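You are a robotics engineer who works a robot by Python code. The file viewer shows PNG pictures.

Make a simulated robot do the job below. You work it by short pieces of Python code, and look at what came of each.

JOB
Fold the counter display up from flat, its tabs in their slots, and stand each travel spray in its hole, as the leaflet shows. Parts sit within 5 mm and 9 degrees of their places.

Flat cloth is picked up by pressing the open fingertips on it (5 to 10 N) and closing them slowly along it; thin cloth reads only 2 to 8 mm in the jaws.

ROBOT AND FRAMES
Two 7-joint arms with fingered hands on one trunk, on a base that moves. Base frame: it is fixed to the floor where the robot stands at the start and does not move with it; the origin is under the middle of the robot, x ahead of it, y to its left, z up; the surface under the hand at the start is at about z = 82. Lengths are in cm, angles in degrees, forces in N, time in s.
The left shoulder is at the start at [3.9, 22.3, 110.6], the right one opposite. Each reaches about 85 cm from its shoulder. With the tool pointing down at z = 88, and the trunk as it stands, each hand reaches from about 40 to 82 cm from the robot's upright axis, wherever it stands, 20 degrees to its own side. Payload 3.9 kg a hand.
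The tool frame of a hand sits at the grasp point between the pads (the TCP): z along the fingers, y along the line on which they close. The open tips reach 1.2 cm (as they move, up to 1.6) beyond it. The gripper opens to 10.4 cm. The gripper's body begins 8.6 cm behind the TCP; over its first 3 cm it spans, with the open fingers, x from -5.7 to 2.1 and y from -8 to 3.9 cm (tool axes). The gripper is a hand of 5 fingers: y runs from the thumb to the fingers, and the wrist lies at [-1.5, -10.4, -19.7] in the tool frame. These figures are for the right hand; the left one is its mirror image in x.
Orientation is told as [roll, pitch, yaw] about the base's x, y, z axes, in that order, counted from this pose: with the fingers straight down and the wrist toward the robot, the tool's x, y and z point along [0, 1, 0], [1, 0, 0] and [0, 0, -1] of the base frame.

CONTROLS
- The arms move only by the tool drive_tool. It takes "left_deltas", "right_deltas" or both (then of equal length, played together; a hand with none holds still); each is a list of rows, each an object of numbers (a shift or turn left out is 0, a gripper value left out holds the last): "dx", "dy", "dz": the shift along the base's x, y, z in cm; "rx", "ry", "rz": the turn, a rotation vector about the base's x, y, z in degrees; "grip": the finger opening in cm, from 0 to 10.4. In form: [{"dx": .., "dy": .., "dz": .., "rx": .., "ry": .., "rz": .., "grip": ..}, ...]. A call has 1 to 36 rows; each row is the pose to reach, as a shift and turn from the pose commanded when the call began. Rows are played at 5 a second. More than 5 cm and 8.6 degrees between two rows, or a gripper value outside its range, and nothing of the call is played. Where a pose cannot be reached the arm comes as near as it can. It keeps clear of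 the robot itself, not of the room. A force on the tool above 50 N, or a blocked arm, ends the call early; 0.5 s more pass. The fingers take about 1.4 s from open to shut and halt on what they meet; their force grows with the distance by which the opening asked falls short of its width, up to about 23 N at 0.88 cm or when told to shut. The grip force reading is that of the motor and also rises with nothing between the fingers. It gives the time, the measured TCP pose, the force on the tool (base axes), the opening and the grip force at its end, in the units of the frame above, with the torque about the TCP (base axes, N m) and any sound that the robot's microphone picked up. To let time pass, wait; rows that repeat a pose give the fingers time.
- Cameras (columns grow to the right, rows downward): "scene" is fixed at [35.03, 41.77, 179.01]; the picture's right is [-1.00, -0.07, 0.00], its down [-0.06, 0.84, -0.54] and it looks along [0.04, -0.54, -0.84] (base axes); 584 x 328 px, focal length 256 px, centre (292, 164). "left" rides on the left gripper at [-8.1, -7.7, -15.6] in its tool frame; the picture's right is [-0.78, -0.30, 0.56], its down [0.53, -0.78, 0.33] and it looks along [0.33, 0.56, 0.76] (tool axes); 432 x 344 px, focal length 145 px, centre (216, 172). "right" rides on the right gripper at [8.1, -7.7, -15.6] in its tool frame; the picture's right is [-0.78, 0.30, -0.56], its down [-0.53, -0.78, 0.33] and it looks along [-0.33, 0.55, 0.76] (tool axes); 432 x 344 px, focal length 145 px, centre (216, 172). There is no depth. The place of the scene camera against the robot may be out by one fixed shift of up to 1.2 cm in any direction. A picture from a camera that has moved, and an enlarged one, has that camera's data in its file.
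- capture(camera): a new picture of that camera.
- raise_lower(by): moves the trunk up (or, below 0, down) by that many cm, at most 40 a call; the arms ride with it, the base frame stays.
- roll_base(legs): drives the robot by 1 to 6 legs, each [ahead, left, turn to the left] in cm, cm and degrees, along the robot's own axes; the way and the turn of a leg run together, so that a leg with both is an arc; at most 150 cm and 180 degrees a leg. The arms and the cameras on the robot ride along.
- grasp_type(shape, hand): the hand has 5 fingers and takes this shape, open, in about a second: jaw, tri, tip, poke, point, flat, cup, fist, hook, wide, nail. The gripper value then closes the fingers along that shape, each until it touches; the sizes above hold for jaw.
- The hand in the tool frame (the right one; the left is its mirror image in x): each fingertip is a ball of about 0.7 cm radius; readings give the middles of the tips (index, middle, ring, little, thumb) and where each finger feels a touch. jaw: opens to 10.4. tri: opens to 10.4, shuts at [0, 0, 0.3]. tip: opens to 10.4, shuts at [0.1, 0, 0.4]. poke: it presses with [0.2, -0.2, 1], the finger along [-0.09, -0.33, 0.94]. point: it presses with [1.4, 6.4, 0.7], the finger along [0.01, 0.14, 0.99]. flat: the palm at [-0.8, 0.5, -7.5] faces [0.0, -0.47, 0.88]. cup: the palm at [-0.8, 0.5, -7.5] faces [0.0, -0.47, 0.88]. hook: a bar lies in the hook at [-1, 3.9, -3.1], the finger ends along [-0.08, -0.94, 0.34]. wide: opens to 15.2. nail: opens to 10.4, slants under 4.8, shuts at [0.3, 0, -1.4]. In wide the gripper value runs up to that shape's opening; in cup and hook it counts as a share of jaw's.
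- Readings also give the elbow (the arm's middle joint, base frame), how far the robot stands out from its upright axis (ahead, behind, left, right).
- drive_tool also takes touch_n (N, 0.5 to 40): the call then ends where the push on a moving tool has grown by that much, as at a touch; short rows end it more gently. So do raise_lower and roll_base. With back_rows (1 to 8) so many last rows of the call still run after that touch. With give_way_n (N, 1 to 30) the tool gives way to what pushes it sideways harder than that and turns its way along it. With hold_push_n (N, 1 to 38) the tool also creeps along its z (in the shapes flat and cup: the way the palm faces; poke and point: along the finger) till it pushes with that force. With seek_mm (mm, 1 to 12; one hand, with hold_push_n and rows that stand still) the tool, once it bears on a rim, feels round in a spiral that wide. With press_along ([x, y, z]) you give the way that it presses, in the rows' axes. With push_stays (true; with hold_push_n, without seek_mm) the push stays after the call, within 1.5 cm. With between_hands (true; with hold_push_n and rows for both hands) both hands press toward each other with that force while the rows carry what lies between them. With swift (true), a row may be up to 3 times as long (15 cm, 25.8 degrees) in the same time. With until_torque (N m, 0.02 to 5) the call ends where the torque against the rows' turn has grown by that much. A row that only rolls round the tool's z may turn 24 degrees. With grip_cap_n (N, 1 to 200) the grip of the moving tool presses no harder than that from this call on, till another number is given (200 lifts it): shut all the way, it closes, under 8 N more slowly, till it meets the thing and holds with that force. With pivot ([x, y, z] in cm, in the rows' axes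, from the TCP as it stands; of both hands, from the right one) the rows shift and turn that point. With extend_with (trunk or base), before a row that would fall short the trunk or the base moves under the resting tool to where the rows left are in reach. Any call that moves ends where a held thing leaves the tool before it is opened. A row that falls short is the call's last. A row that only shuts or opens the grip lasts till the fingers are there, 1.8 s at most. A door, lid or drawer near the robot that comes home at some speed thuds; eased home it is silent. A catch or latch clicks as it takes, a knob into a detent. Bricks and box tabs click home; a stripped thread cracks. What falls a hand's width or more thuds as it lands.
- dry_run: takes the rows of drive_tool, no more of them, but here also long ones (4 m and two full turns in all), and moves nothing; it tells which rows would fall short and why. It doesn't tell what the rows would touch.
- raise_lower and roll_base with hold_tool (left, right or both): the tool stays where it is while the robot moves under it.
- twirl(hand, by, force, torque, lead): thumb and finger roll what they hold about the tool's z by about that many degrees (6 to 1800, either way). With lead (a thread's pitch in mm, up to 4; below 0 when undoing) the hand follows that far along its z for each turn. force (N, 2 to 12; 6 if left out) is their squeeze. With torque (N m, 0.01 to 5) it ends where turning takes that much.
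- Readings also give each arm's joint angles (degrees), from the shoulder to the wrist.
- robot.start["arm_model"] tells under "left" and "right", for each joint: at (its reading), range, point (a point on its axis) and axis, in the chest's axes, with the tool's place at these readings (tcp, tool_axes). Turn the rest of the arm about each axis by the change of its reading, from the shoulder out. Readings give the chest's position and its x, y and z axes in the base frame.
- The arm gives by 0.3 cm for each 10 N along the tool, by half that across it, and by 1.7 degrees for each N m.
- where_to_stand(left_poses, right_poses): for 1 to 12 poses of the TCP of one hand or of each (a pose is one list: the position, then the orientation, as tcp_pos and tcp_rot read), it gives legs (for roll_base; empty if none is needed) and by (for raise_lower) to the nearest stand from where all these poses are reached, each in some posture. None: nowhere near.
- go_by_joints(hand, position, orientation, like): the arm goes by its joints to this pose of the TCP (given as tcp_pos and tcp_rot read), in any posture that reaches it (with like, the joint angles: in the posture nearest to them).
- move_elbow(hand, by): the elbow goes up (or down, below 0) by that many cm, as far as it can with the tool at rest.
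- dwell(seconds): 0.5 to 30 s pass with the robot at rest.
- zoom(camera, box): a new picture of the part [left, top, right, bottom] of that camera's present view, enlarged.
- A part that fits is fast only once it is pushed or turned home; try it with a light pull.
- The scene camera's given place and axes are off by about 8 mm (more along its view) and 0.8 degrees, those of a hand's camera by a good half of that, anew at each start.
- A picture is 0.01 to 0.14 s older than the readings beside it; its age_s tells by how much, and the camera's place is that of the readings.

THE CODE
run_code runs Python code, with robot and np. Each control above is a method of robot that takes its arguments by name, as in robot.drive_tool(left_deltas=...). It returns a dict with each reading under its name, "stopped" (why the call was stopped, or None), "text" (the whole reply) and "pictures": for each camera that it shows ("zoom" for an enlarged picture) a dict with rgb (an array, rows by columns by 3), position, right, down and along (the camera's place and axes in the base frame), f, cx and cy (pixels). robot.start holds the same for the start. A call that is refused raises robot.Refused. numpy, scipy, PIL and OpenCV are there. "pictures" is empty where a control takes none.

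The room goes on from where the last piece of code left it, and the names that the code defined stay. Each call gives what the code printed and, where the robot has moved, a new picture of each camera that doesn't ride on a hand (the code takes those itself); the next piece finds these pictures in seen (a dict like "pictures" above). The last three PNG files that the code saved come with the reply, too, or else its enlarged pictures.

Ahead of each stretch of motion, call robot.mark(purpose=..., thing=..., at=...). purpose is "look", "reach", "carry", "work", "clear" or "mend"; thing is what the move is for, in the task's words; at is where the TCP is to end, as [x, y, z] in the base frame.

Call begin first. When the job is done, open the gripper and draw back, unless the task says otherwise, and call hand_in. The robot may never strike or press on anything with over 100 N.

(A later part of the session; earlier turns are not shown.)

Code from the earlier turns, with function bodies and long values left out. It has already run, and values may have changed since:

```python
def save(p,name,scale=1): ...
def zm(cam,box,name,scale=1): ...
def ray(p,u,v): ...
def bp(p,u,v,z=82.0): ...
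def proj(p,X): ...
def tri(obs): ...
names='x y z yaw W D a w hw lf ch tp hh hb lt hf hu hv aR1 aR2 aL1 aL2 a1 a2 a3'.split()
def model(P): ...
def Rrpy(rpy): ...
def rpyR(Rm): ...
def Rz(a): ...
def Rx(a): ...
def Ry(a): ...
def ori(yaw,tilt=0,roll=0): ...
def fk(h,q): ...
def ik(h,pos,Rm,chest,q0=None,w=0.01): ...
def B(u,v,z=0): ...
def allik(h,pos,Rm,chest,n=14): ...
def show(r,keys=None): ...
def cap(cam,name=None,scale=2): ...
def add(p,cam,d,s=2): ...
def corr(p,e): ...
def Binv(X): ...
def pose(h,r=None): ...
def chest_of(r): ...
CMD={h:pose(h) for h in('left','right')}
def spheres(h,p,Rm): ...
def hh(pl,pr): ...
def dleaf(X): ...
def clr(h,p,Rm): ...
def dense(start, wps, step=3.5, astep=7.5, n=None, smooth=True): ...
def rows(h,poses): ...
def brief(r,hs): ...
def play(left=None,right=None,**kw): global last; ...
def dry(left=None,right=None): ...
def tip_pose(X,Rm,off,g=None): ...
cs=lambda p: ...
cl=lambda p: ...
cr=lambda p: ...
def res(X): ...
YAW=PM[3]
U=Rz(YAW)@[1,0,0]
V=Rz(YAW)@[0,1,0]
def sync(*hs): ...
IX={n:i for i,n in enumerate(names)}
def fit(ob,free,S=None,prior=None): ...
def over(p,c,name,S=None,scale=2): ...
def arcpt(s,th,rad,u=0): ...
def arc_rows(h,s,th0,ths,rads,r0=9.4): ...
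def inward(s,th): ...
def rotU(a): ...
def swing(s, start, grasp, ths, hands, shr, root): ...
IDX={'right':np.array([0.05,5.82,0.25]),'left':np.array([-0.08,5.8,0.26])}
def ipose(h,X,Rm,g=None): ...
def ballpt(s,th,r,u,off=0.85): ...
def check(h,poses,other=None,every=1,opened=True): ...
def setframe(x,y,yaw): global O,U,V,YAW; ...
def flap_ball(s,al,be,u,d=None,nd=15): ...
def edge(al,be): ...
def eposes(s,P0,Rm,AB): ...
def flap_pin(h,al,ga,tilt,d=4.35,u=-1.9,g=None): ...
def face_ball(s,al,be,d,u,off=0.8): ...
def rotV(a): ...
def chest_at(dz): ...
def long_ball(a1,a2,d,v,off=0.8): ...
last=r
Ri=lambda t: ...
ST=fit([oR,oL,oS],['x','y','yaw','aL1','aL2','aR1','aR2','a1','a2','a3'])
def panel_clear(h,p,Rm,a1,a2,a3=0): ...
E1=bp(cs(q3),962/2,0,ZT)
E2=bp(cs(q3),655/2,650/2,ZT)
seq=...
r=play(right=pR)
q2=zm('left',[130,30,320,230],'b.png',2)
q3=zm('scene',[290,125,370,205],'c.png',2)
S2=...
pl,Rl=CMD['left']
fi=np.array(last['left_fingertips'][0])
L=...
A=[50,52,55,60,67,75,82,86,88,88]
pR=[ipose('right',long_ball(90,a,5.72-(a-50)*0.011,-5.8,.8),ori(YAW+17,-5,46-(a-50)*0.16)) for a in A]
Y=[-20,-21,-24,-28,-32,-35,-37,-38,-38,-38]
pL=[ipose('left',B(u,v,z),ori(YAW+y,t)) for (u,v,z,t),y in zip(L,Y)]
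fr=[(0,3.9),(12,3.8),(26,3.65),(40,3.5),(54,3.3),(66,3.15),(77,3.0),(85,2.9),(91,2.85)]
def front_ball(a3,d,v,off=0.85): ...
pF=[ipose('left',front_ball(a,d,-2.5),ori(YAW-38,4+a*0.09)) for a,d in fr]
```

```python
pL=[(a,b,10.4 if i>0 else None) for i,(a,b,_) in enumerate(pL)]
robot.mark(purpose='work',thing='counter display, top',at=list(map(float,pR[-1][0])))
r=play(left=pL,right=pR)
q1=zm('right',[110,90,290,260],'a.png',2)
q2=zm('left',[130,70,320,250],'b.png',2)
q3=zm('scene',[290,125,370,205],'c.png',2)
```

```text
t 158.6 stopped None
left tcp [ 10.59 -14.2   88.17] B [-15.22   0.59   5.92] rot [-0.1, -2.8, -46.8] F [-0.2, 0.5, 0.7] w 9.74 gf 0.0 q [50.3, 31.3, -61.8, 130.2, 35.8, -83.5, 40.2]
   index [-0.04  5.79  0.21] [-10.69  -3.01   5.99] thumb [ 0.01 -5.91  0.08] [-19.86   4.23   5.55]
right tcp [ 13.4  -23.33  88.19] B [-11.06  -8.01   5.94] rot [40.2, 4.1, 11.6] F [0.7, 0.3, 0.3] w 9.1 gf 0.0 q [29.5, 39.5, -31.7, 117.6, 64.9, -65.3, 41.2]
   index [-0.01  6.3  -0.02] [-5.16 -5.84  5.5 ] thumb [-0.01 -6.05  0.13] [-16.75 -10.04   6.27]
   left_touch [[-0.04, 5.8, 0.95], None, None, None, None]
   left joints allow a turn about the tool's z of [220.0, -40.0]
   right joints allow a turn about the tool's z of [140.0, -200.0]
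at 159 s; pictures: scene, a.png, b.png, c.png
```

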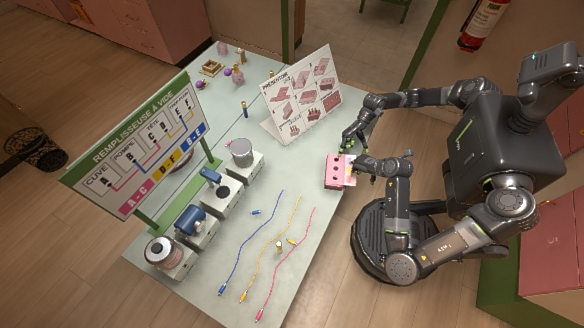

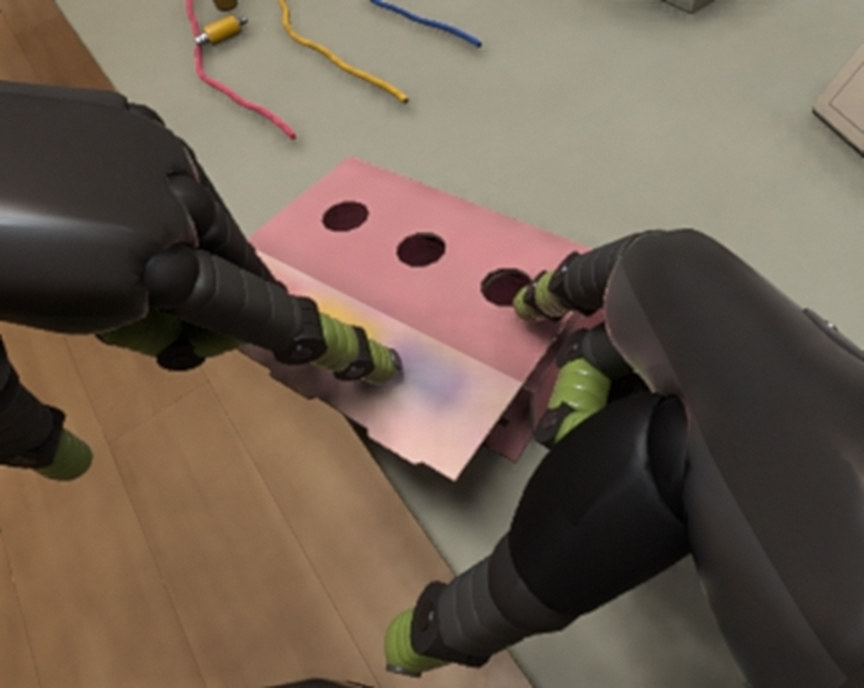

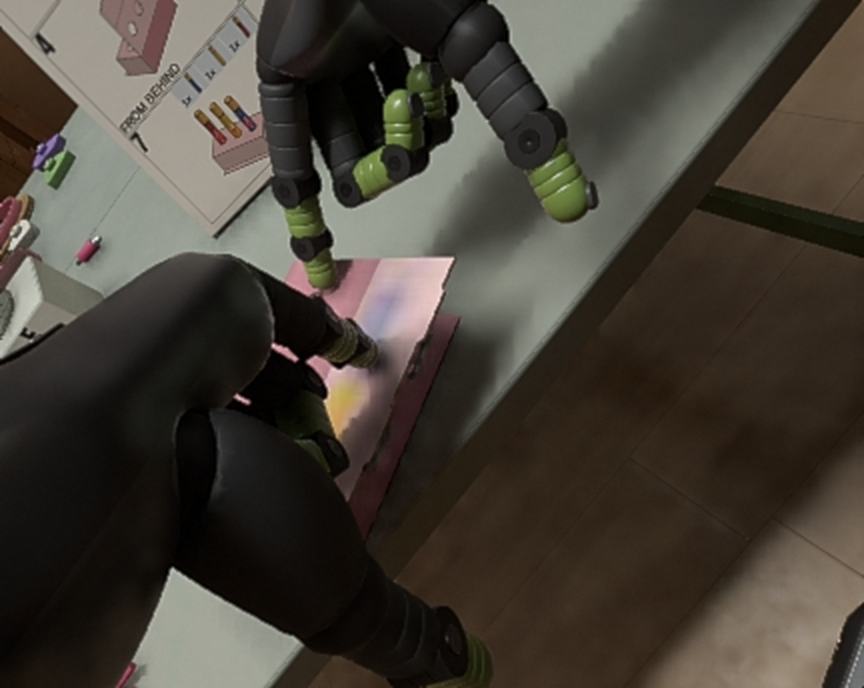

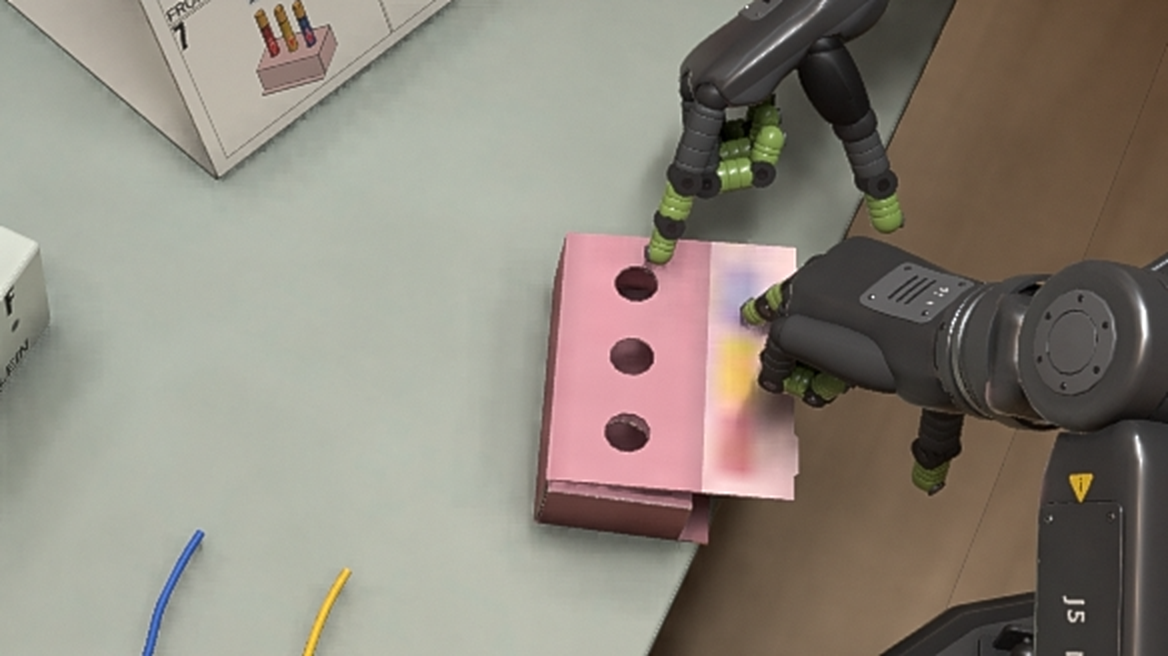

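```python
S2=ST.copy(); S2[IX['a1']]=88; S2[IX['a2']]=88; S2[IX['a3']]=5
S2=fit([(q1,2,dict(hL=(345,216),hM=(421,250),eR=(455,480),btL=(350,157),tfR=(523,385),FR=(515,461)),2),(q2,1,dict(FR=(460,318),eR=(454,257)),2),(q3,0,dict(FL=(708,544),Lrf=(680,541),eR=(796,247),eL=(793,499),hL=(627,432),hM=(632,356),hR=(636,284),btR=(567,234),btL=(547,480),BL=(536,522),tfL=(702,492),tfR=(712,241)),2)],['x','y','yaw','a1','a2','a3'],S=S2)
ST=S2; setframe(S2[0],S2[1],S2[3]); m=model(ST); print({k:Binv(m[k]) for k in('btR','tfR','eR','hR')})
for h in('left','right'):
    p,Rm=pose(h); print(h,Binv(p+Rm@np.array(last[h+'_fingertips'][0])))
print('table edge',Binv(E1),Binv(E2))
```

```text
{'x': 24.62, 'y': -16.3, 'yaw': -3.9, 'a1': 90.89, 'a2': 86.44, 'a3': -4.48} rms 0.82
{'btR': array([-0.07, -7.48,  4.65]), 'tfR': array([-7.3 , -7.48,  4.99]), 'eR': array([-11.75,  -7.48,   5.55]), 'hR': array([-3.74, -4.49,  4.82])}
left [-9.92 -2.84  5.99]
right [-4.65 -6.12  5.5 ]
table edge [-24.66 -38.17   0.  ] [-4.99 16.04  0.  ]
at 159 s; pictures: none, as the robot has not moved
```

```python
sync('left','right'); p,Rm=CMD['right']; t=p-U*0.7+V*0.1
robot.mark(purpose='work',thing='counter display, top',at=list(map(float,t-[0,0,0.4])))
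r=play(right=[(t+np.array([0,0,0.1]),Rm,None)]+[(t,Rm,None)]*4,hold_push_n=6,press_along=[0,0,-1],push_stays=True)
q1=zm('right',[110,90,290,260],'a.png',2)
q3=zm('scene',[290,125,370,205],'c.png',2)
```

```text
t 160.8 stopped None
right tcp [ 13.05 -23.26  87.9 ] B [-11.07  -7.73   5.65] rot [40.2, 3.6, 11.5] F [1.7, 0.2, 4.3] w 8.99 gf 0.1 q [28.1, 39.9, -31.7, 118.6, 64.0, -64.2, 41.4]
   index [0.11 5.45 0.27] [-5.9  -6.04  5.17] thumb [-0.01 -6.05  0.13] [-16.92  -9.27   5.92]
   left_mean force [0.16, 0.01, 0.24]
   right_mean force [1.0, -0.5, 2.41]
   right_still pressing with 6
   right_touch [[-0.4, 6.06, 0.81], None, None, None, None]
   right joints allow a turn about the tool's z of [170.0, -200.0]
at 161 s; pictures: scene, a.png, c.png
```

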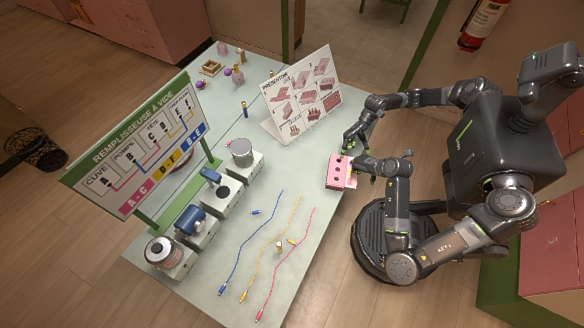

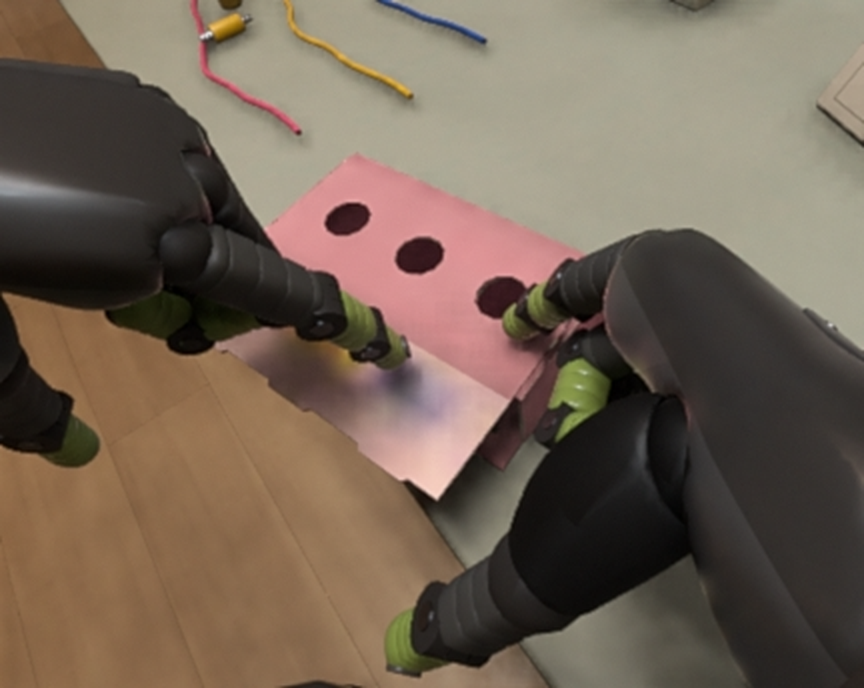

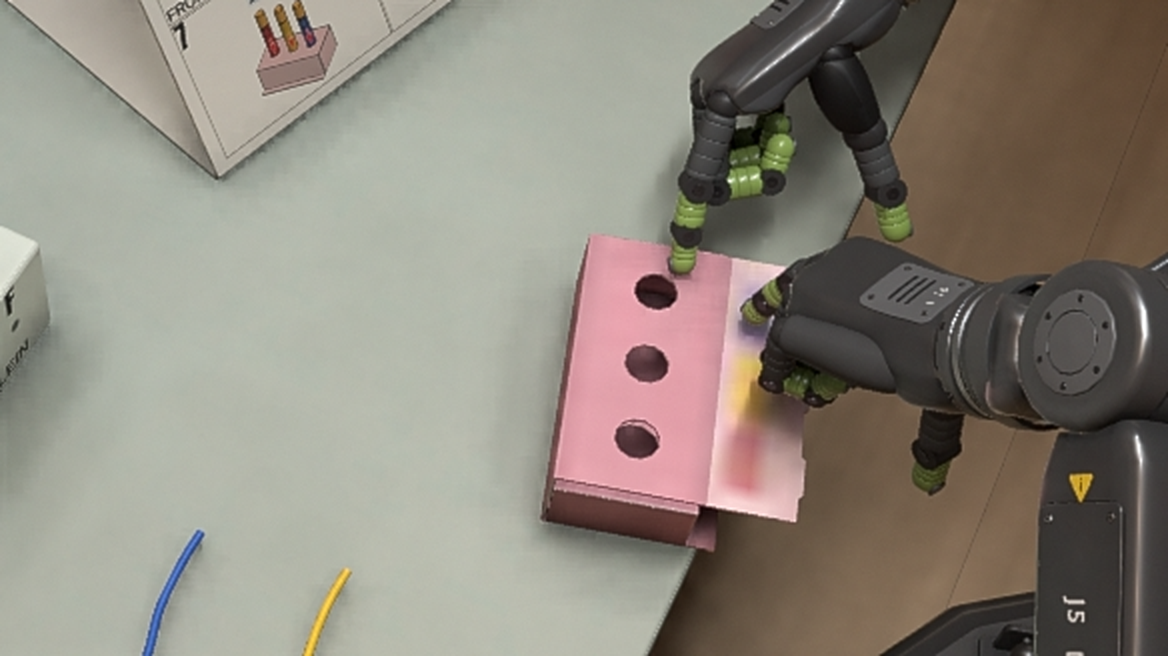

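```python
S2=fit([(q1,2,dict(hL=(348,218),hM=(419,255),eR=(438,498),btL=(357,153),tfR=(510,401),FR=(502,468)),2),(q3,0,dict(FL=(713,551),eL=(796,521),hL=(637,439),hM=(647,363),hR=(656,291),btR=(590,235),btL=(556,478),BL=(542,519),tfL=(707,503),tfR=(734,259)),2)],['x','y','yaw','a1','a2','a3'])
ST=S2; setframe(S2[0],S2[1],S2[3]); m=model(ST); print({k:Binv(m[k]) for k in('btR','tfR','eR','hR')})
for h in('left','right'):
    p,Rm=pose(h); print(h,Binv(p+Rm@np.array(last[h+'_fingertips'][0])))
print('table edge',Binv(E1),Binv(E2))
sync('left'); IDX['left']=np.array([-0.04,5.75,0.22]); Y0=-46.8
fr=[(8,3.85),(20,3.7),(34,3.55),(48,3.4),(60,3.25),(70,3.1)]
pF=[ipose('left',B(-10.7,-3.0,6.0),ori(Y0,3))]+[ipose('left',front_ball(a,d,-3.0),ori(Y0+a*0.1,4+a*0.12)) for a,d in fr]; check('left',pF,every=2)
robot.mark(purpose='work',thing='counter display, front flap and tabs',at=list(map(float,pF[-1][0])))
r=play(left=pF); print(r['right_ft_force'])
q1=zm('right',[140,120,280,260],'a.png',2)
q2=zm('left',[150,90,290,240],'b.png',2)
q3=zm('scene',[290,125,370,205],'c.png',2)
```

```text
{'x': 23.93, 'y': -16.32, 'yaw': -7.33, 'a1': 92.08, 'a2': 89.11, 'a3': -1.41} rms 0.86
{'btR': array([-0.17, -7.48,  4.65]), 'tfR': array([-7.4 , -7.48,  4.5 ]), 'eR': array([-11.89,  -7.48,   4.52]), 'hR': array([-3.83, -4.49,  4.57])}
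left [-9.03 -3.3   5.99]
right [-4.85 -6.28  5.17]
table edge [-21.66 -39.47   0.  ] [-5.26 15.82  0.  ]
0 idx [-10.7  -3.    6. ] thumb [-19.7   4.5   5.4] hh 8.2 (0, 0) leaf 33.4 tab 7.9 q [ 72.  37. -85. 133.  38. -73.  59.] 0.0
2 idx [-11.   -3.    4.2] thumb [-20.2   4.1   2.9] hh 8.3 (0, 9) leaf 33.4 tab 5.8 q [ 61.  37. -82. 134.  27. -75.  58.] 0.0
4 idx [-10.1  -3.    2.7] thumb [-19.6   3.6   0.7] hh 8.2 (1, 9) leaf 32.5 tab 3.9 q [ 49.  36. -76. 133.  17. -75.  55.] 0.0
6 idx [-9.1 -3.   2. ] thumb [-18.7   3.2  -0.5] hh 7.9 (1, 0) leaf 31.7 tab 2.8 q [ 41.  34. -70. 131.  11. -74.  51.] 0.0
t 163.2 stopped None
left tcp [ 10.23 -14.55  83.49] B [-13.82   0.01   1.24] rot [0.1, -12.7, -39.9] F [-2.7, -0.9, 1.4] w 9.0 gf 0.0 q [38.3, 33.9, -67.1, 131.5, 11.2, -73.6, 48.3]
   index [-0.09  5.19  0.46] [-9.51 -2.85  1.93] thumb [ 0.01 -5.91  0.08] [-18.66   3.11  -0.14]
   left_touch [[0.47, 5.77, 0.87], None, None, None, None]
   right_still pressing with 6
   right_touch [[-0.51, 5.77, 0.97], None, None, None, None]
   left joints allow a turn about the tool's z of [250.0, -70.0]
[0.6, -0.2, 6.6]
at 164 s; pictures: scene, a.png, b.png, c.png
```

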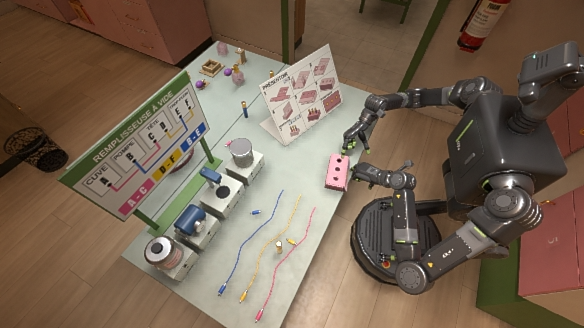

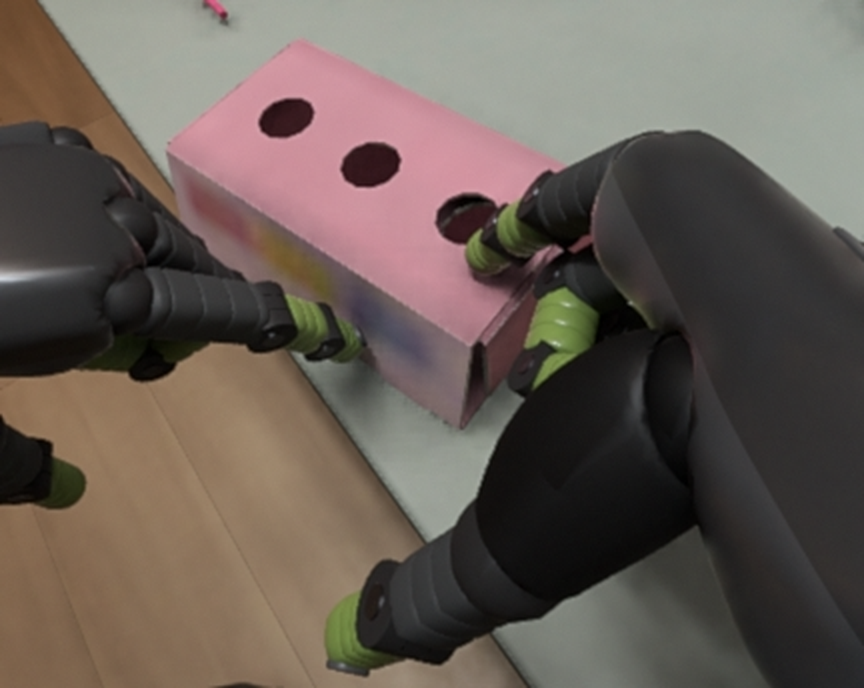

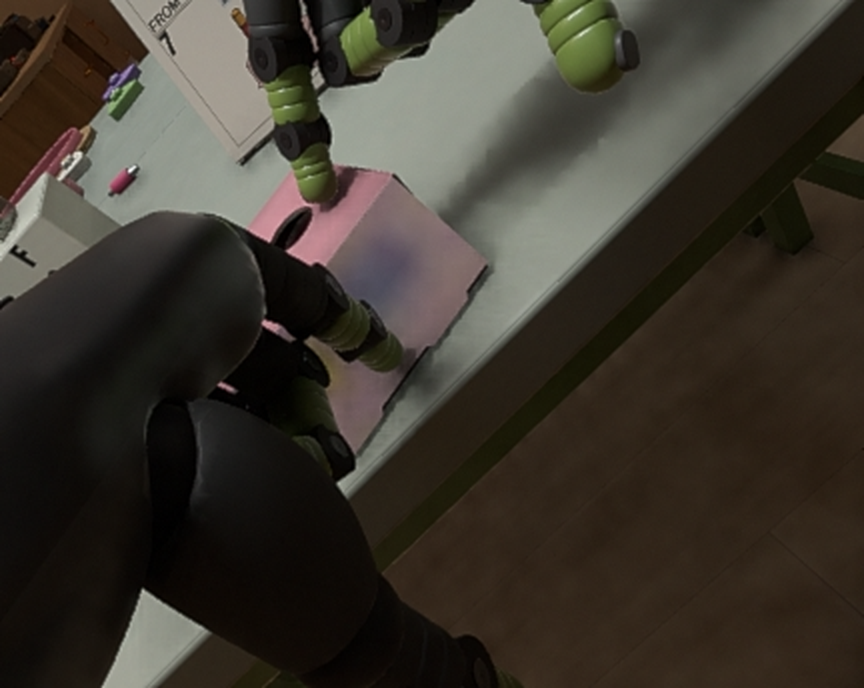

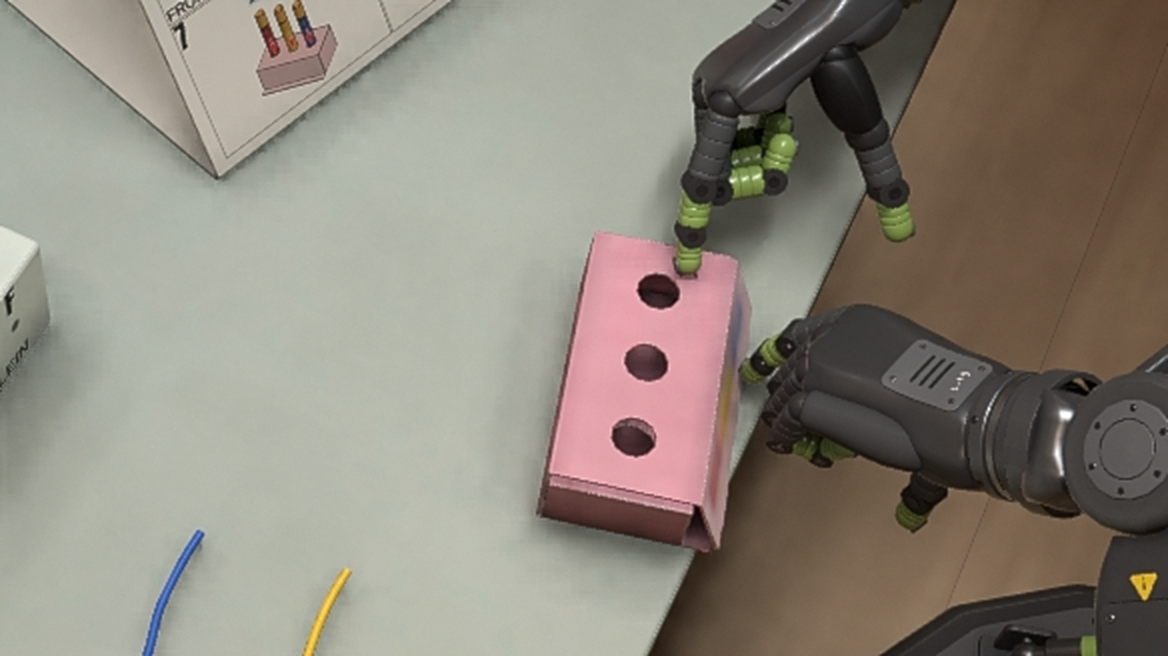

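```python
S2=ST.copy(); S2[IX['a3']]=70
S2=fit([(q1,2,dict(hL=(286,117),hM=(371,164),eR=(461,428),btL=(300,41),tfR=(470,347),tfL=(167,147)),2),(q2,1,dict(eR=(487,265),tfR=(391,174)),2),(q3,0,dict(FL=(710,552),hL=(634,437),hM=(646,362),hR=(658,291),btR=(596,232),btL=(551,473),BL=(537,514),tfL=(702,503),tfR=(738,259)),2)],['x','y','yaw','a1','a2','a3'],S=S2)
ST=S2; setframe(S2[0],S2[1],S2[3])
p,Rm=CMD['left']
ps_=[(p+U*d+np.array([0,0,-0.1*min(d,1)]),Rm,None) for d in (0.25,0.5,0.75,1.0,1.2,1.4,1.4)]
robot.mark(purpose='work',thing='counter display, front flap and tabs',at=list(map(float,ps_[-1][0])))
r=play(left=ps_,touch_n=6); print(r['right_ft_force']); print([l for l in r['text'].split('\n') if 'sound' in l or 'click' in l or 'heard' in l])
q1=zm('right',[140,120,280,260],'a.png',2)
q2=zm('left',[170,110,270,215],'b.png',2)
q3=zm('scene',[315,145,365,195],'c.png',2)
```

```text
{'x': 23.81, 'y': -16.63, 'yaw': -9.52, 'a1': 92.68, 'a2': 89.41, 'a3': 71.12} rms 1.21
t 165.5 stopped None
left tcp [ 11.63 -14.51  83.33] B [-12.36   0.07   1.08] rot [0.1, -12.5, -39.7] F [-3.1, 3.0, 1.8] w 8.93 gf 0.1 q [39.4, 33.6, -66.2, 129.1, 13.0, -72.2, 47.3]
   index [0.01 4.66 0.61] [-8.31 -2.27  1.49] thumb [ 0.01 -5.91  0.08] [-17.33   2.97  -0.28]
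   left_touch [[0.47, 5.03, 1.12], None, None, None, None]
   right_still pressing with 6
   right_touch [[-0.42, 5.53, 0.93], None, None, None, None]
   left joints allow a turn about the tool's z of [250.0, -70.0]
[2.5, -2.7, 6.6]
[]
at 166 s; pictures: scene, a.png, b.png, c.png
```

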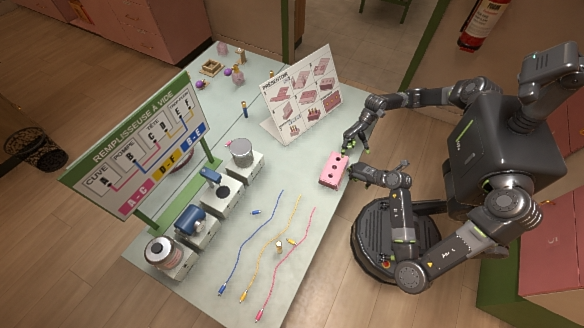

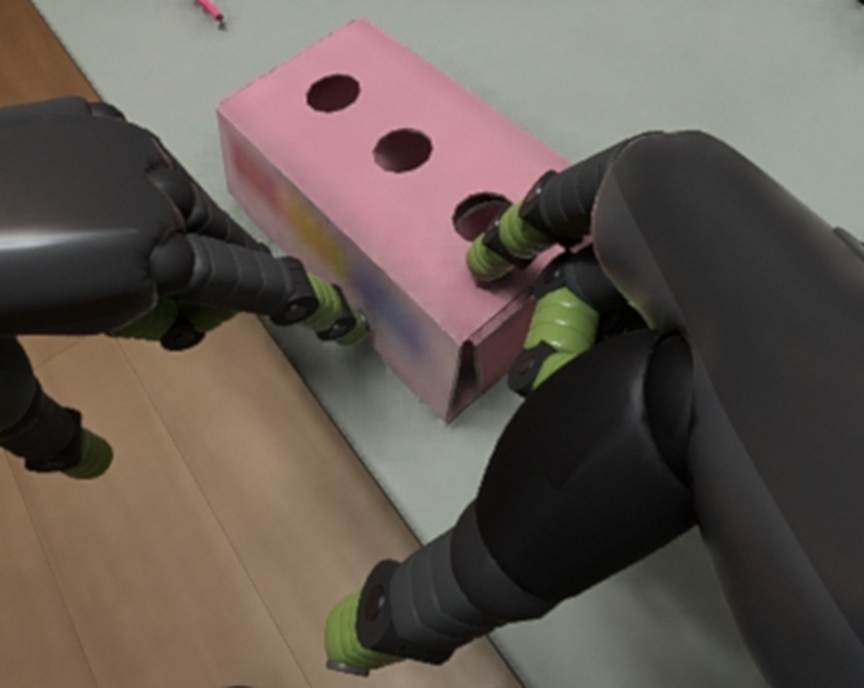

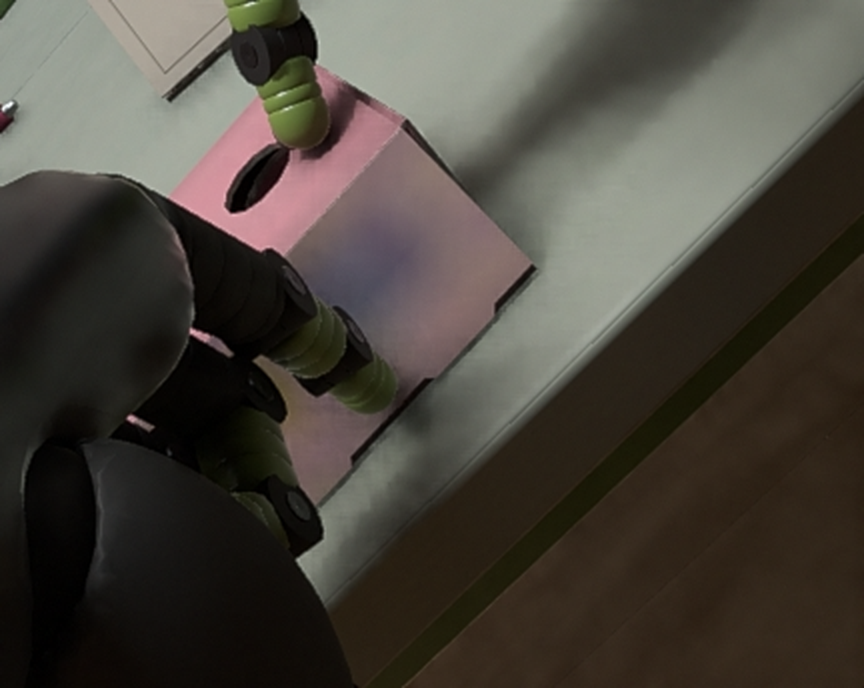

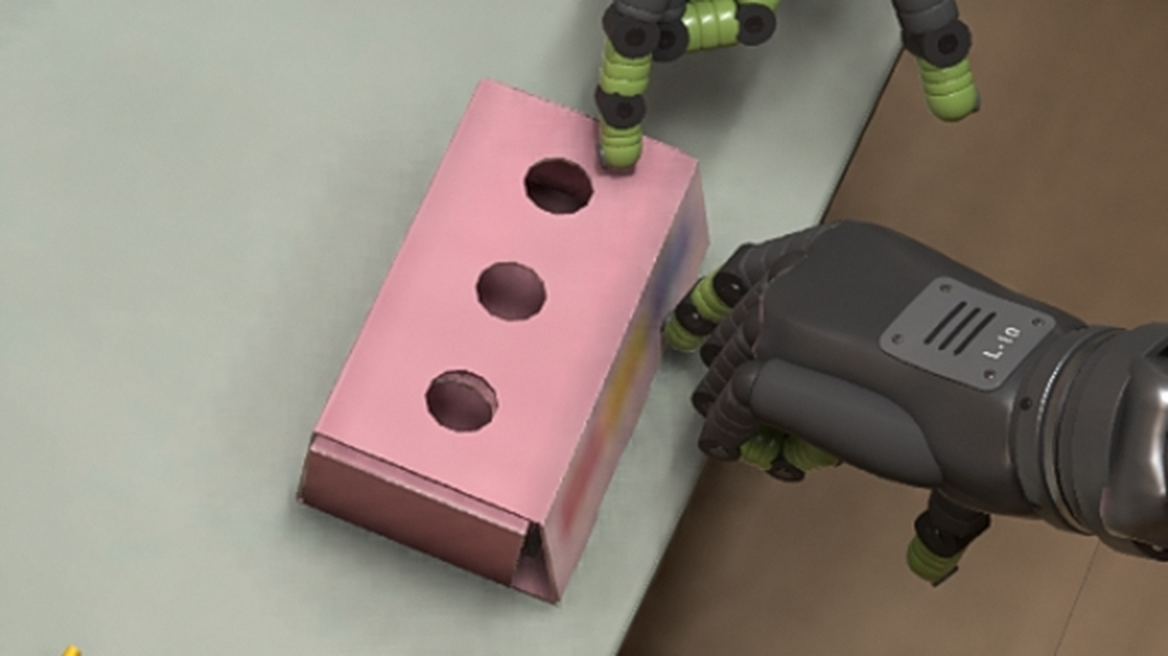

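```python
S2=fit([(q1,2,dict(hL=(333,92),hM=(402,150),eR=(447,422),btL=(357,17),tfR=(461,342),tfL=(217,105)),2),(q2,1,dict(eR=(531,264),tfR=(404,119),FR=(537,268)),2),(q3,0,dict(FL=(558,603),hL=(461,401),hM=(511,291),hR=(559,186),btR=(484,80),btL=(315,431),BL=(297,496),tfL=(541,522),tfR=(698,160)),2)],['x','y','yaw','a1','a2','a3'])
ST=S2; setframe(S2[0],S2[1],S2[3]); m=model(ST); print({k:Binv(m[k]) for k in('btR','tfR','eR','hR')})
for h in('left','right'):
    p,Rm=pose(h); print(h,Binv(p+Rm@np.array(last[h+'_fingertips'][0])))
print('table edge',Binv(E1),Binv(E2))
sync('left'); IDX['left']=np.array([-0.04,5.8,0.22]); p,Rm=CMD['left']
RS=ori(YAW-3,12)
pL=[(p-U*0.7,Rm,10.4),(p-U*2.0+np.array([0,0,0.8]),Rm,10.4)]
pL+=dense(pL[-1],[ipose('left',B(-10.3,-1.2,5.8),ori(YAW-15,12),10.4),ipose('left',B(-7,0,8.2),ori(YAW-10,12),10.4),ipose('left',B(-0.5,1.3,8.6),RS,10.4),ipose('left',B(1.2,1.5,7.0),RS,10.4)],step=2.6)
check('left',pL,every=2); dry(left=pL)
x=ipose('left',B(1.0,1.5,4.0),RS); check('left',[x])
for c in ((1.1,3.9,-3.2),(2.8,3.3,-3.9),(1.1,0.4,-3.07)): print(Binv(x[0]+x[1]@np.array(c)))
```

```text
{'x': 24.91, 'y': -18.17, 'yaw': -20.88, 'a1': 92.2, 'a2': 89.25, 'a3': 72.39} rms 1.44
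{'btR': array([-0.18, -7.48,  4.65]), 'tfR': array([-7.41, -7.48,  4.47]), 'eR': array([-8.66, -7.48,  0.15]), 'hR': array([-3.84, -4.49,  4.56])}
left [-9.28 -2.81  1.49]
right [-5.21 -6.15  5.15]
table edge [-13.39 -42.06   0.  ] [-10.4   15.53   0.  ]
0 idx [-9.  -3.2  2.1] thumb [-19.9   0.5  -0.4] hh 7.8 (1, 0) leaf 31.3 tab 2.8 q [ 42.  35. -70. 130.  13. -72.  51.] 0.0
2 idx [-10.3  -2.5   3.9] thumb [-21.3   1.    1.4] hh 8.9 (0, 0) leaf 33.0 tab 4.6 q [ 47.  37. -73. 135.  14. -76.  56.] 0.0
4 idx [-8.4 -0.5  7.2] thumb [-19.7   1.9   4.7] hh 9.0 (0, 0) leaf 32.7 tab 8.0 q [ 63.  38. -81. 135.  20. -79.  68.] 0.0
6 idx [-3.8  0.6  8.4] thumb [-15.2   2.    6. ] hh 8.2 (11, 11) leaf 29.4 tab 9.2 q [ 71.  35. -84. 127.  25. -79.  73.] 0.0
8 idx [0.4 1.4 7.8] thumb [-11.1   2.    5.3] hh 5.6 (11, 11) leaf 25.7 tab 8.5 q [ 70.  31. -82. 119.  25. -78.  72.] 0.0
9 idx [1.2 1.5 7. ] thumb [-10.3   2.1   4.6] hh 5.6 (11, 11) leaf 24.8 tab 7.8 q [ 68.  31. -81. 117.  24. -77.  70.] 0.0
every row is in reach
left fingertips at the last pose, as now bent (base frame): [[25.7, -16.9, 88.6], [20.6, -13.7, 92.6], [20.9, -11.9, 93.4], [21.1, -10.8, 94.0], [16.3, -12.6, 86.8]]
0 idx [1.  1.5 4. ] thumb [-10.5   2.1   1.6] hh 7.0 (11, 11) leaf 24.0 tab 4.8 q [ 59.  30. -76. 115.  18. -76.  65.] 0.0
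[-1.51  2.77  6.95]
[-2.15  4.51  7.51]
[-4.9   2.95  6.1 ]
at 168 s; pictures: scene
```

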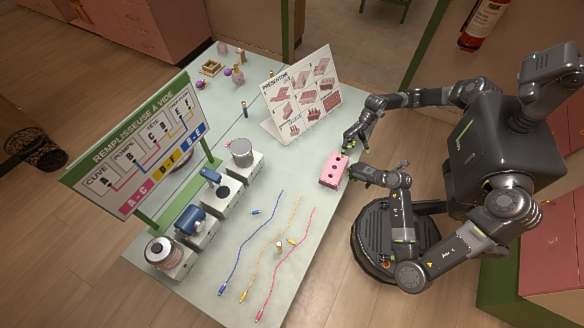

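```python
print(last['text'])
print(len(pL), pL[0], pL[-1])
p=zm('scene',[250,190,390,290],'s.png',6) if False else None
```

```text
t: 165.5
left_tcp_pos: [11.63, -14.51, 83.33]
left_tcp_rot: [0.1, -12.5, -39.7]
left_ft_force: [-3.1, 3.0, 1.8]
left_moment: [-0.05, -0.02, -0.04]
left_width: 8.93
left_grip_force: 0.1
left_shape: nail
left_fingertips: [[0.01, 4.66, 0.61], [0.84, -0.39, -4.73], [2.49, -0.71, -5.51], [3.64, -0.74, -6.17], [0.01, -5.91, 0.08]]
left_touch: [[0.47, 5.03, 1.12], -, -, -, -]
left_joint angles: [39.4, 33.6, -66.2, 129.1, 13.0, -72.2, 47.3]
left_elbow: [-1.63, 25.06, 92.96]
right_tcp_pos: [13.03, -23.3, 87.95]
right_tcp_rot: [40.1, 3.1, 11.4]
right_ft_force: [2.5, -2.7, 6.6]
right_still pressing with: 6
right_moment: [0.06, -0.36, -0.12]
right_width: 8.9
right_grip_force: 0.1
right_shape: nail
right_fingertips: [[0.02, 5.0, 0.38], [-0.9, -0.38, -4.81], [-2.47, -0.64, -5.49], [-3.67, -0.82, -6.25], [-0.01, -6.05, 0.13]]
right_touch: [[-0.42, 5.53, 0.93], -, -, -, -]
right_joint angles: [27.8, 40.0, -31.5, 118.7, 63.8, -63.7, 41.2]
right_elbow: [-17.02, -55.01, 92.51]
left joints allow a turn about the tool's z of: [250.0, -70.0]
trunk travel left (down, up): [-26.8, 12.4]
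robot x, y, heading: [-26.46, -11.48, -7.1]
stands out: [47.2, 38.6, 46.2, 50.4]
chest position: [-27.82, -10.91, 115.27]
chest axes: [[0.9903, -0.1275, -0.0558], [0.1277, 0.9918, 0.0004], [0.0553, -0.0075, 0.9984]]
10 (array([ 10.98, -14.26,  83.33]), array([[ 0.64,  0.75,  0.17],
       [ 0.77, -0.62, -0.14],
       [ 0.  ,  0.22, -0.98]]), 10.4) (array([ 21.36, -14.85,  88.26]), array([[ 0.4 ,  0.89,  0.19],
       [ 0.91, -0.4 , -0.08],
       [ 0.  ,  0.21, -0.98]]), 10.4)
at 168 s; pictures: none, as the robot has not moved
```

```python
a=cap('scene','sc.png'); b=cap('left','l.png'); c=cap('right','r.png')
for x in pL: print(Binv(x[0]).round(1), Binv(x[0]+x[1]@IDX['left']).round(1), Binv(x[0]+x[1]@[0,-5.95,0.2]).round(1), x[2])
print(IDX)
print(proj(cs(a),B(-3.7,0,4)))
```

```text
[-14.4  -1.3   1.1] [-9.  -3.2  2.1] [-19.9   0.5  -0.4] 10.4
[-15.7  -1.3   1.9] [-10.3  -3.2   2.9] [-21.2   0.5   0.4] 10.4
[-15.7  -0.8   2.8] [-10.3  -2.5   3.9] [-21.3   1.    1.4] 10.4
[-15.8   0.2   4.7] [-10.3  -1.3   5.7] [-21.4   1.8   3.2] 10.4
[-14.    0.7   6.2] [-8.4 -0.5  7.2] [-19.7   1.9   4.7] 10.4
[-11.9   1.1   7.3] [-6.3  0.1  8.2] [-17.6   2.    5.8] 10.4
[-9.5  1.3  7.4] [-3.8  0.6  8.4] [-15.2   2.    6. ] 10.4
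[-7.1  1.6  7.6] [-1.4  1.1  8.5] [-12.8   2.    6.1] 10.4
[-5.3  1.7  6.8] [0.4 1.4 7.8] [-11.1   2.    5.3] 10.4
[-4.5  1.8  6. ] [1.2 1.5 7. ] [-10.3   2.1   4.6] 10.4
{'right': array([0.  , 5.85, 0.18]), 'left': array([-0.04,  5.8 ,  0.22])}
[334.17 167.75]
at 171 s; pictures: sc.png, l.png, r.png
```

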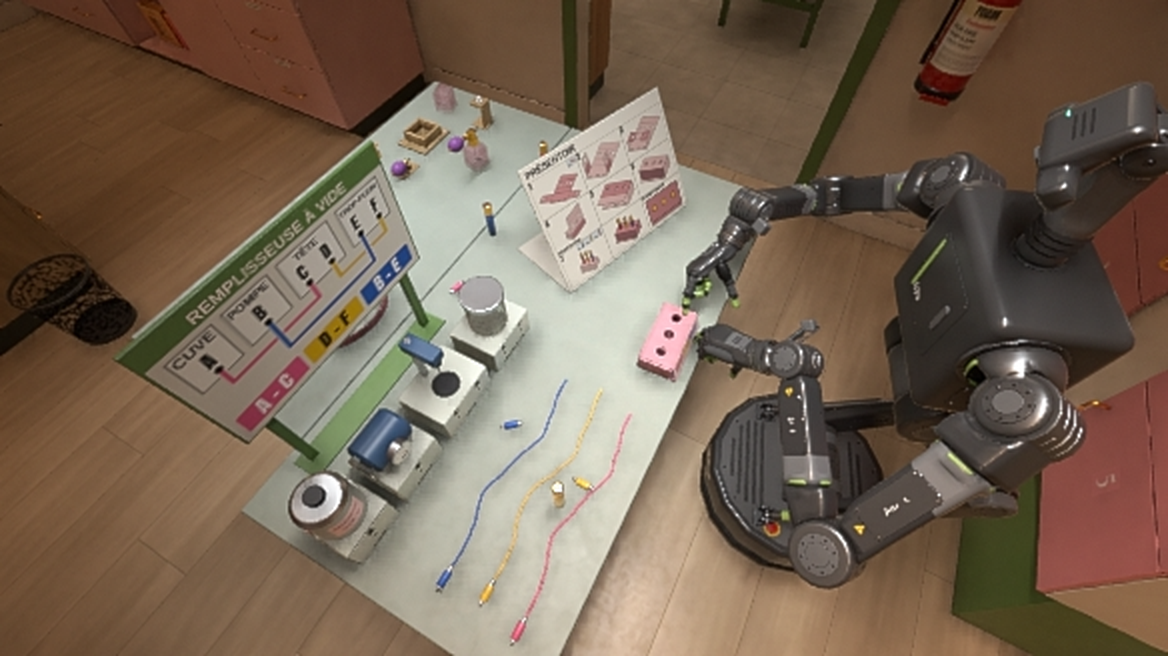

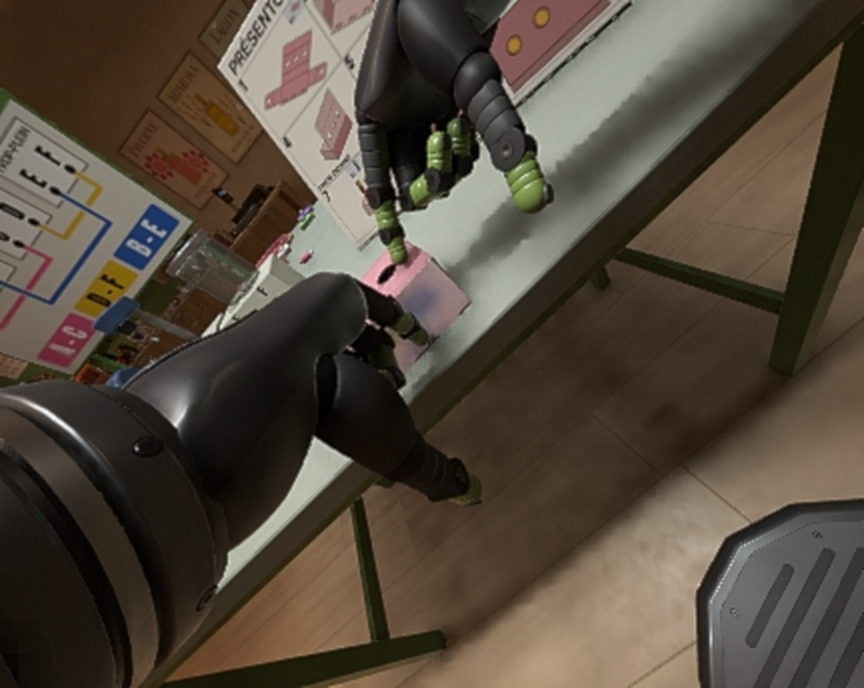

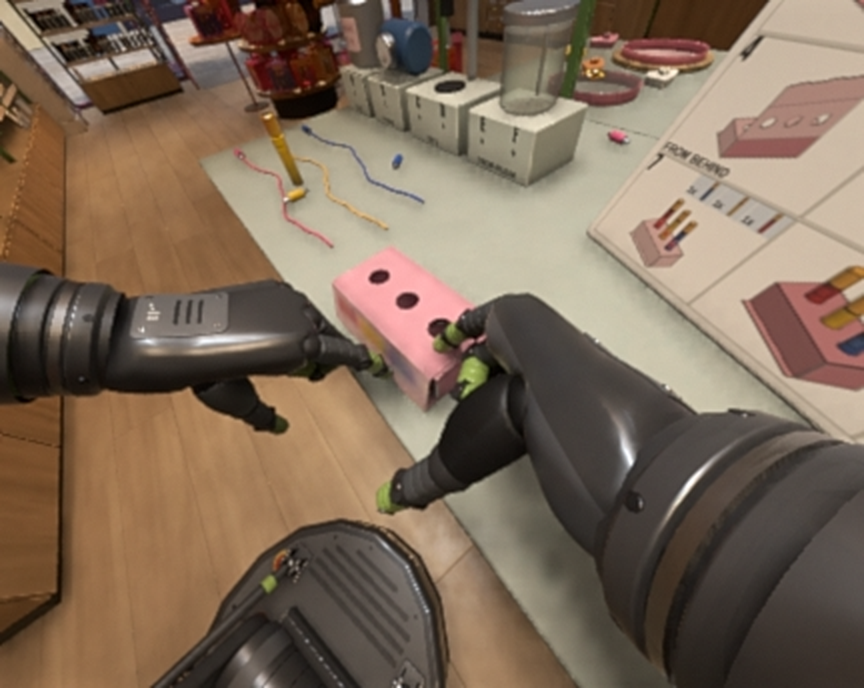

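```python
b=zm('left',[170,110,250,190],'l.png',1); c=zm('right',[160,115,260,215],'r.png',1); a=zm('scene',[305,140,365,200],'s.png',1)
print(b['rgb'].shape,c['rgb'].shape,a['rgb'].shape)
print(dict(zip(names,ST.round(2))))
```

```text
(344, 432, 3) (344, 432, 3) (328, 584, 3)
{'x': np.float64(24.91), 'y': np.float64(-18.17), 'z': np.float64(82.25), 'yaw': np.float64(-20.88), 'W': np.float64(14.97), 'D': np.float64(8.62), 'a': np.float64(0.1), 'w': np.float64(7.05), 'hw': np.float64(4.23), 'lf': np.float64(5.24), 'ch': np.float64(0.85), 'tp': np.float64(0.32), 'hh': np.float64(3.02), 'hb': np.float64(4.65), 'lt': np.float64(7.23), 'hf': np.float64(4.49), 'hu': np.float64(3.67), 'hv': np.float64(4.49), 'aR1': np.float64(87.03), 'aR2': np.float64(79.18), 'aL1': np.float64(82.51), 'aL2': np.float64(76.86), 'a1': np.float64(92.2), 'a2': np.float64(89.25), 'a3': np.float64(72.39)}
at 173 s; pictures: l.png, r.png, s.png
```

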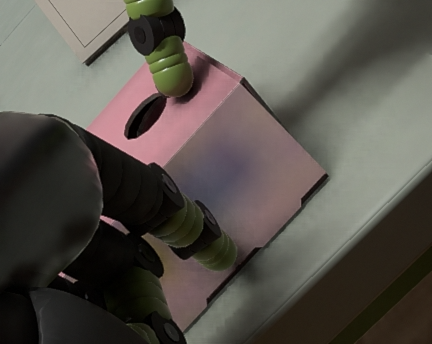

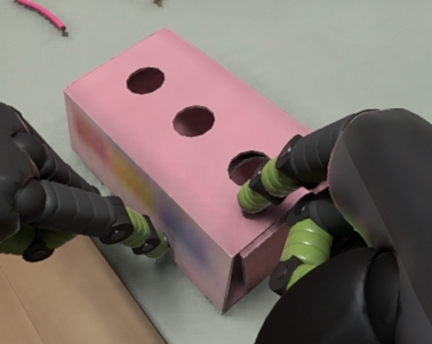

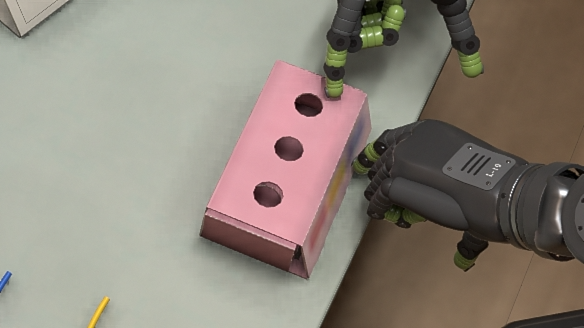

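```python
robot.mark(purpose='reach',thing='front flap and back wall of the counter display',at=list(map(float,pL[-1][0])))
r=play(left=pL)
print(r['text'])
b=cap('left','l.png'); c=zm('right',[130,90,260,220],'r.png',2); a=zm('scene',[295,130,375,210],'s.png',2)
```

```text
t 176.7 stopped None
left tcp [ 21.45 -15.18  88.06] B [-4.3   1.56  5.81] rot [0.2, -12.1, -24.0] F [0.0, 0.3, -0.4] w 9.15 gf 0.1 q [49.3, 24.9, -59.8, 116.8, 16.3, -83.0, 51.7]
   index [0.06 5.9  0.22] [1.51 1.31 6.83] thumb [ 0.01 -5.91  0.08] [-10.06   1.89   4.49]
   right_still pressing with 6
   right_touch [[-0.46, 5.36, 0.97], None, None, None, None]
   left joints allow a turn about the tool's z of [230.0, -50.0]
t: 176.7
left_tcp_pos: [21.45, -15.18, 88.06]
left_tcp_rot: [0.2, -12.1, -24.0]
left_ft_force: [0.0, 0.3, -0.4]
left_moment: [-0.03, 0.04, -0.01]
left_width: 9.15
left_grip_force: 0.1
left_shape: nail
left_fingertips: [[0.06, 5.9, 0.22], [0.84, -0.39, -4.73], [2.49, -0.71, -5.51], [3.64, -0.74, -6.17], [0.01, -5.91, 0.08]]
left_joint angles: [49.3, 24.9, -59.8, 116.8, 16.3, -83.0, 51.7]
left_elbow: [2.79, 19.93, 94.61]
right_tcp_pos: [12.72, -23.22, 87.95]
right_tcp_rot: [40.4, 3.3, 11.7]
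right_ft_force: [-1.2, -1.1, 7.5]
right_still pressing with: 6
right_moment: [0.08, -0.35, -0.06]
right_width: 9.06
right_grip_force: 0.1
right_shape: nail
right_fingertips: [[0.0, 4.9, 0.49], [-0.9, -0.38, -4.81], [-2.47, -0.64, -5.49], [-3.67, -0.82, -6.25], [-0.01, -6.05, 0.13]]
right_touch: [[-0.46, 5.36, 0.97], -, -, -, -]
right_joint angles: [27.8, 40.0, -31.6, 118.9, 64.0, -63.9, 41.3]
right_elbow: [-17.02, -55.01, 92.51]
left joints allow a turn about the tool's z of: [230.0, -50.0]
trunk travel left (down, up): [-26.8, 12.4]
robot x, y, heading: [-26.46, -11.48, -7.1]
stands out: [54.5, 38.5, 41.7, 50.5]
chest position: [-27.75, -10.87, 115.26]
chest axes: [[0.9902, -0.1275, -0.0564], [0.1278, 0.9918, 0.0008], [0.0558, -0.008, 0.9984]]
at 177 s; pictures: scene, l.png, r.png, s.png
```

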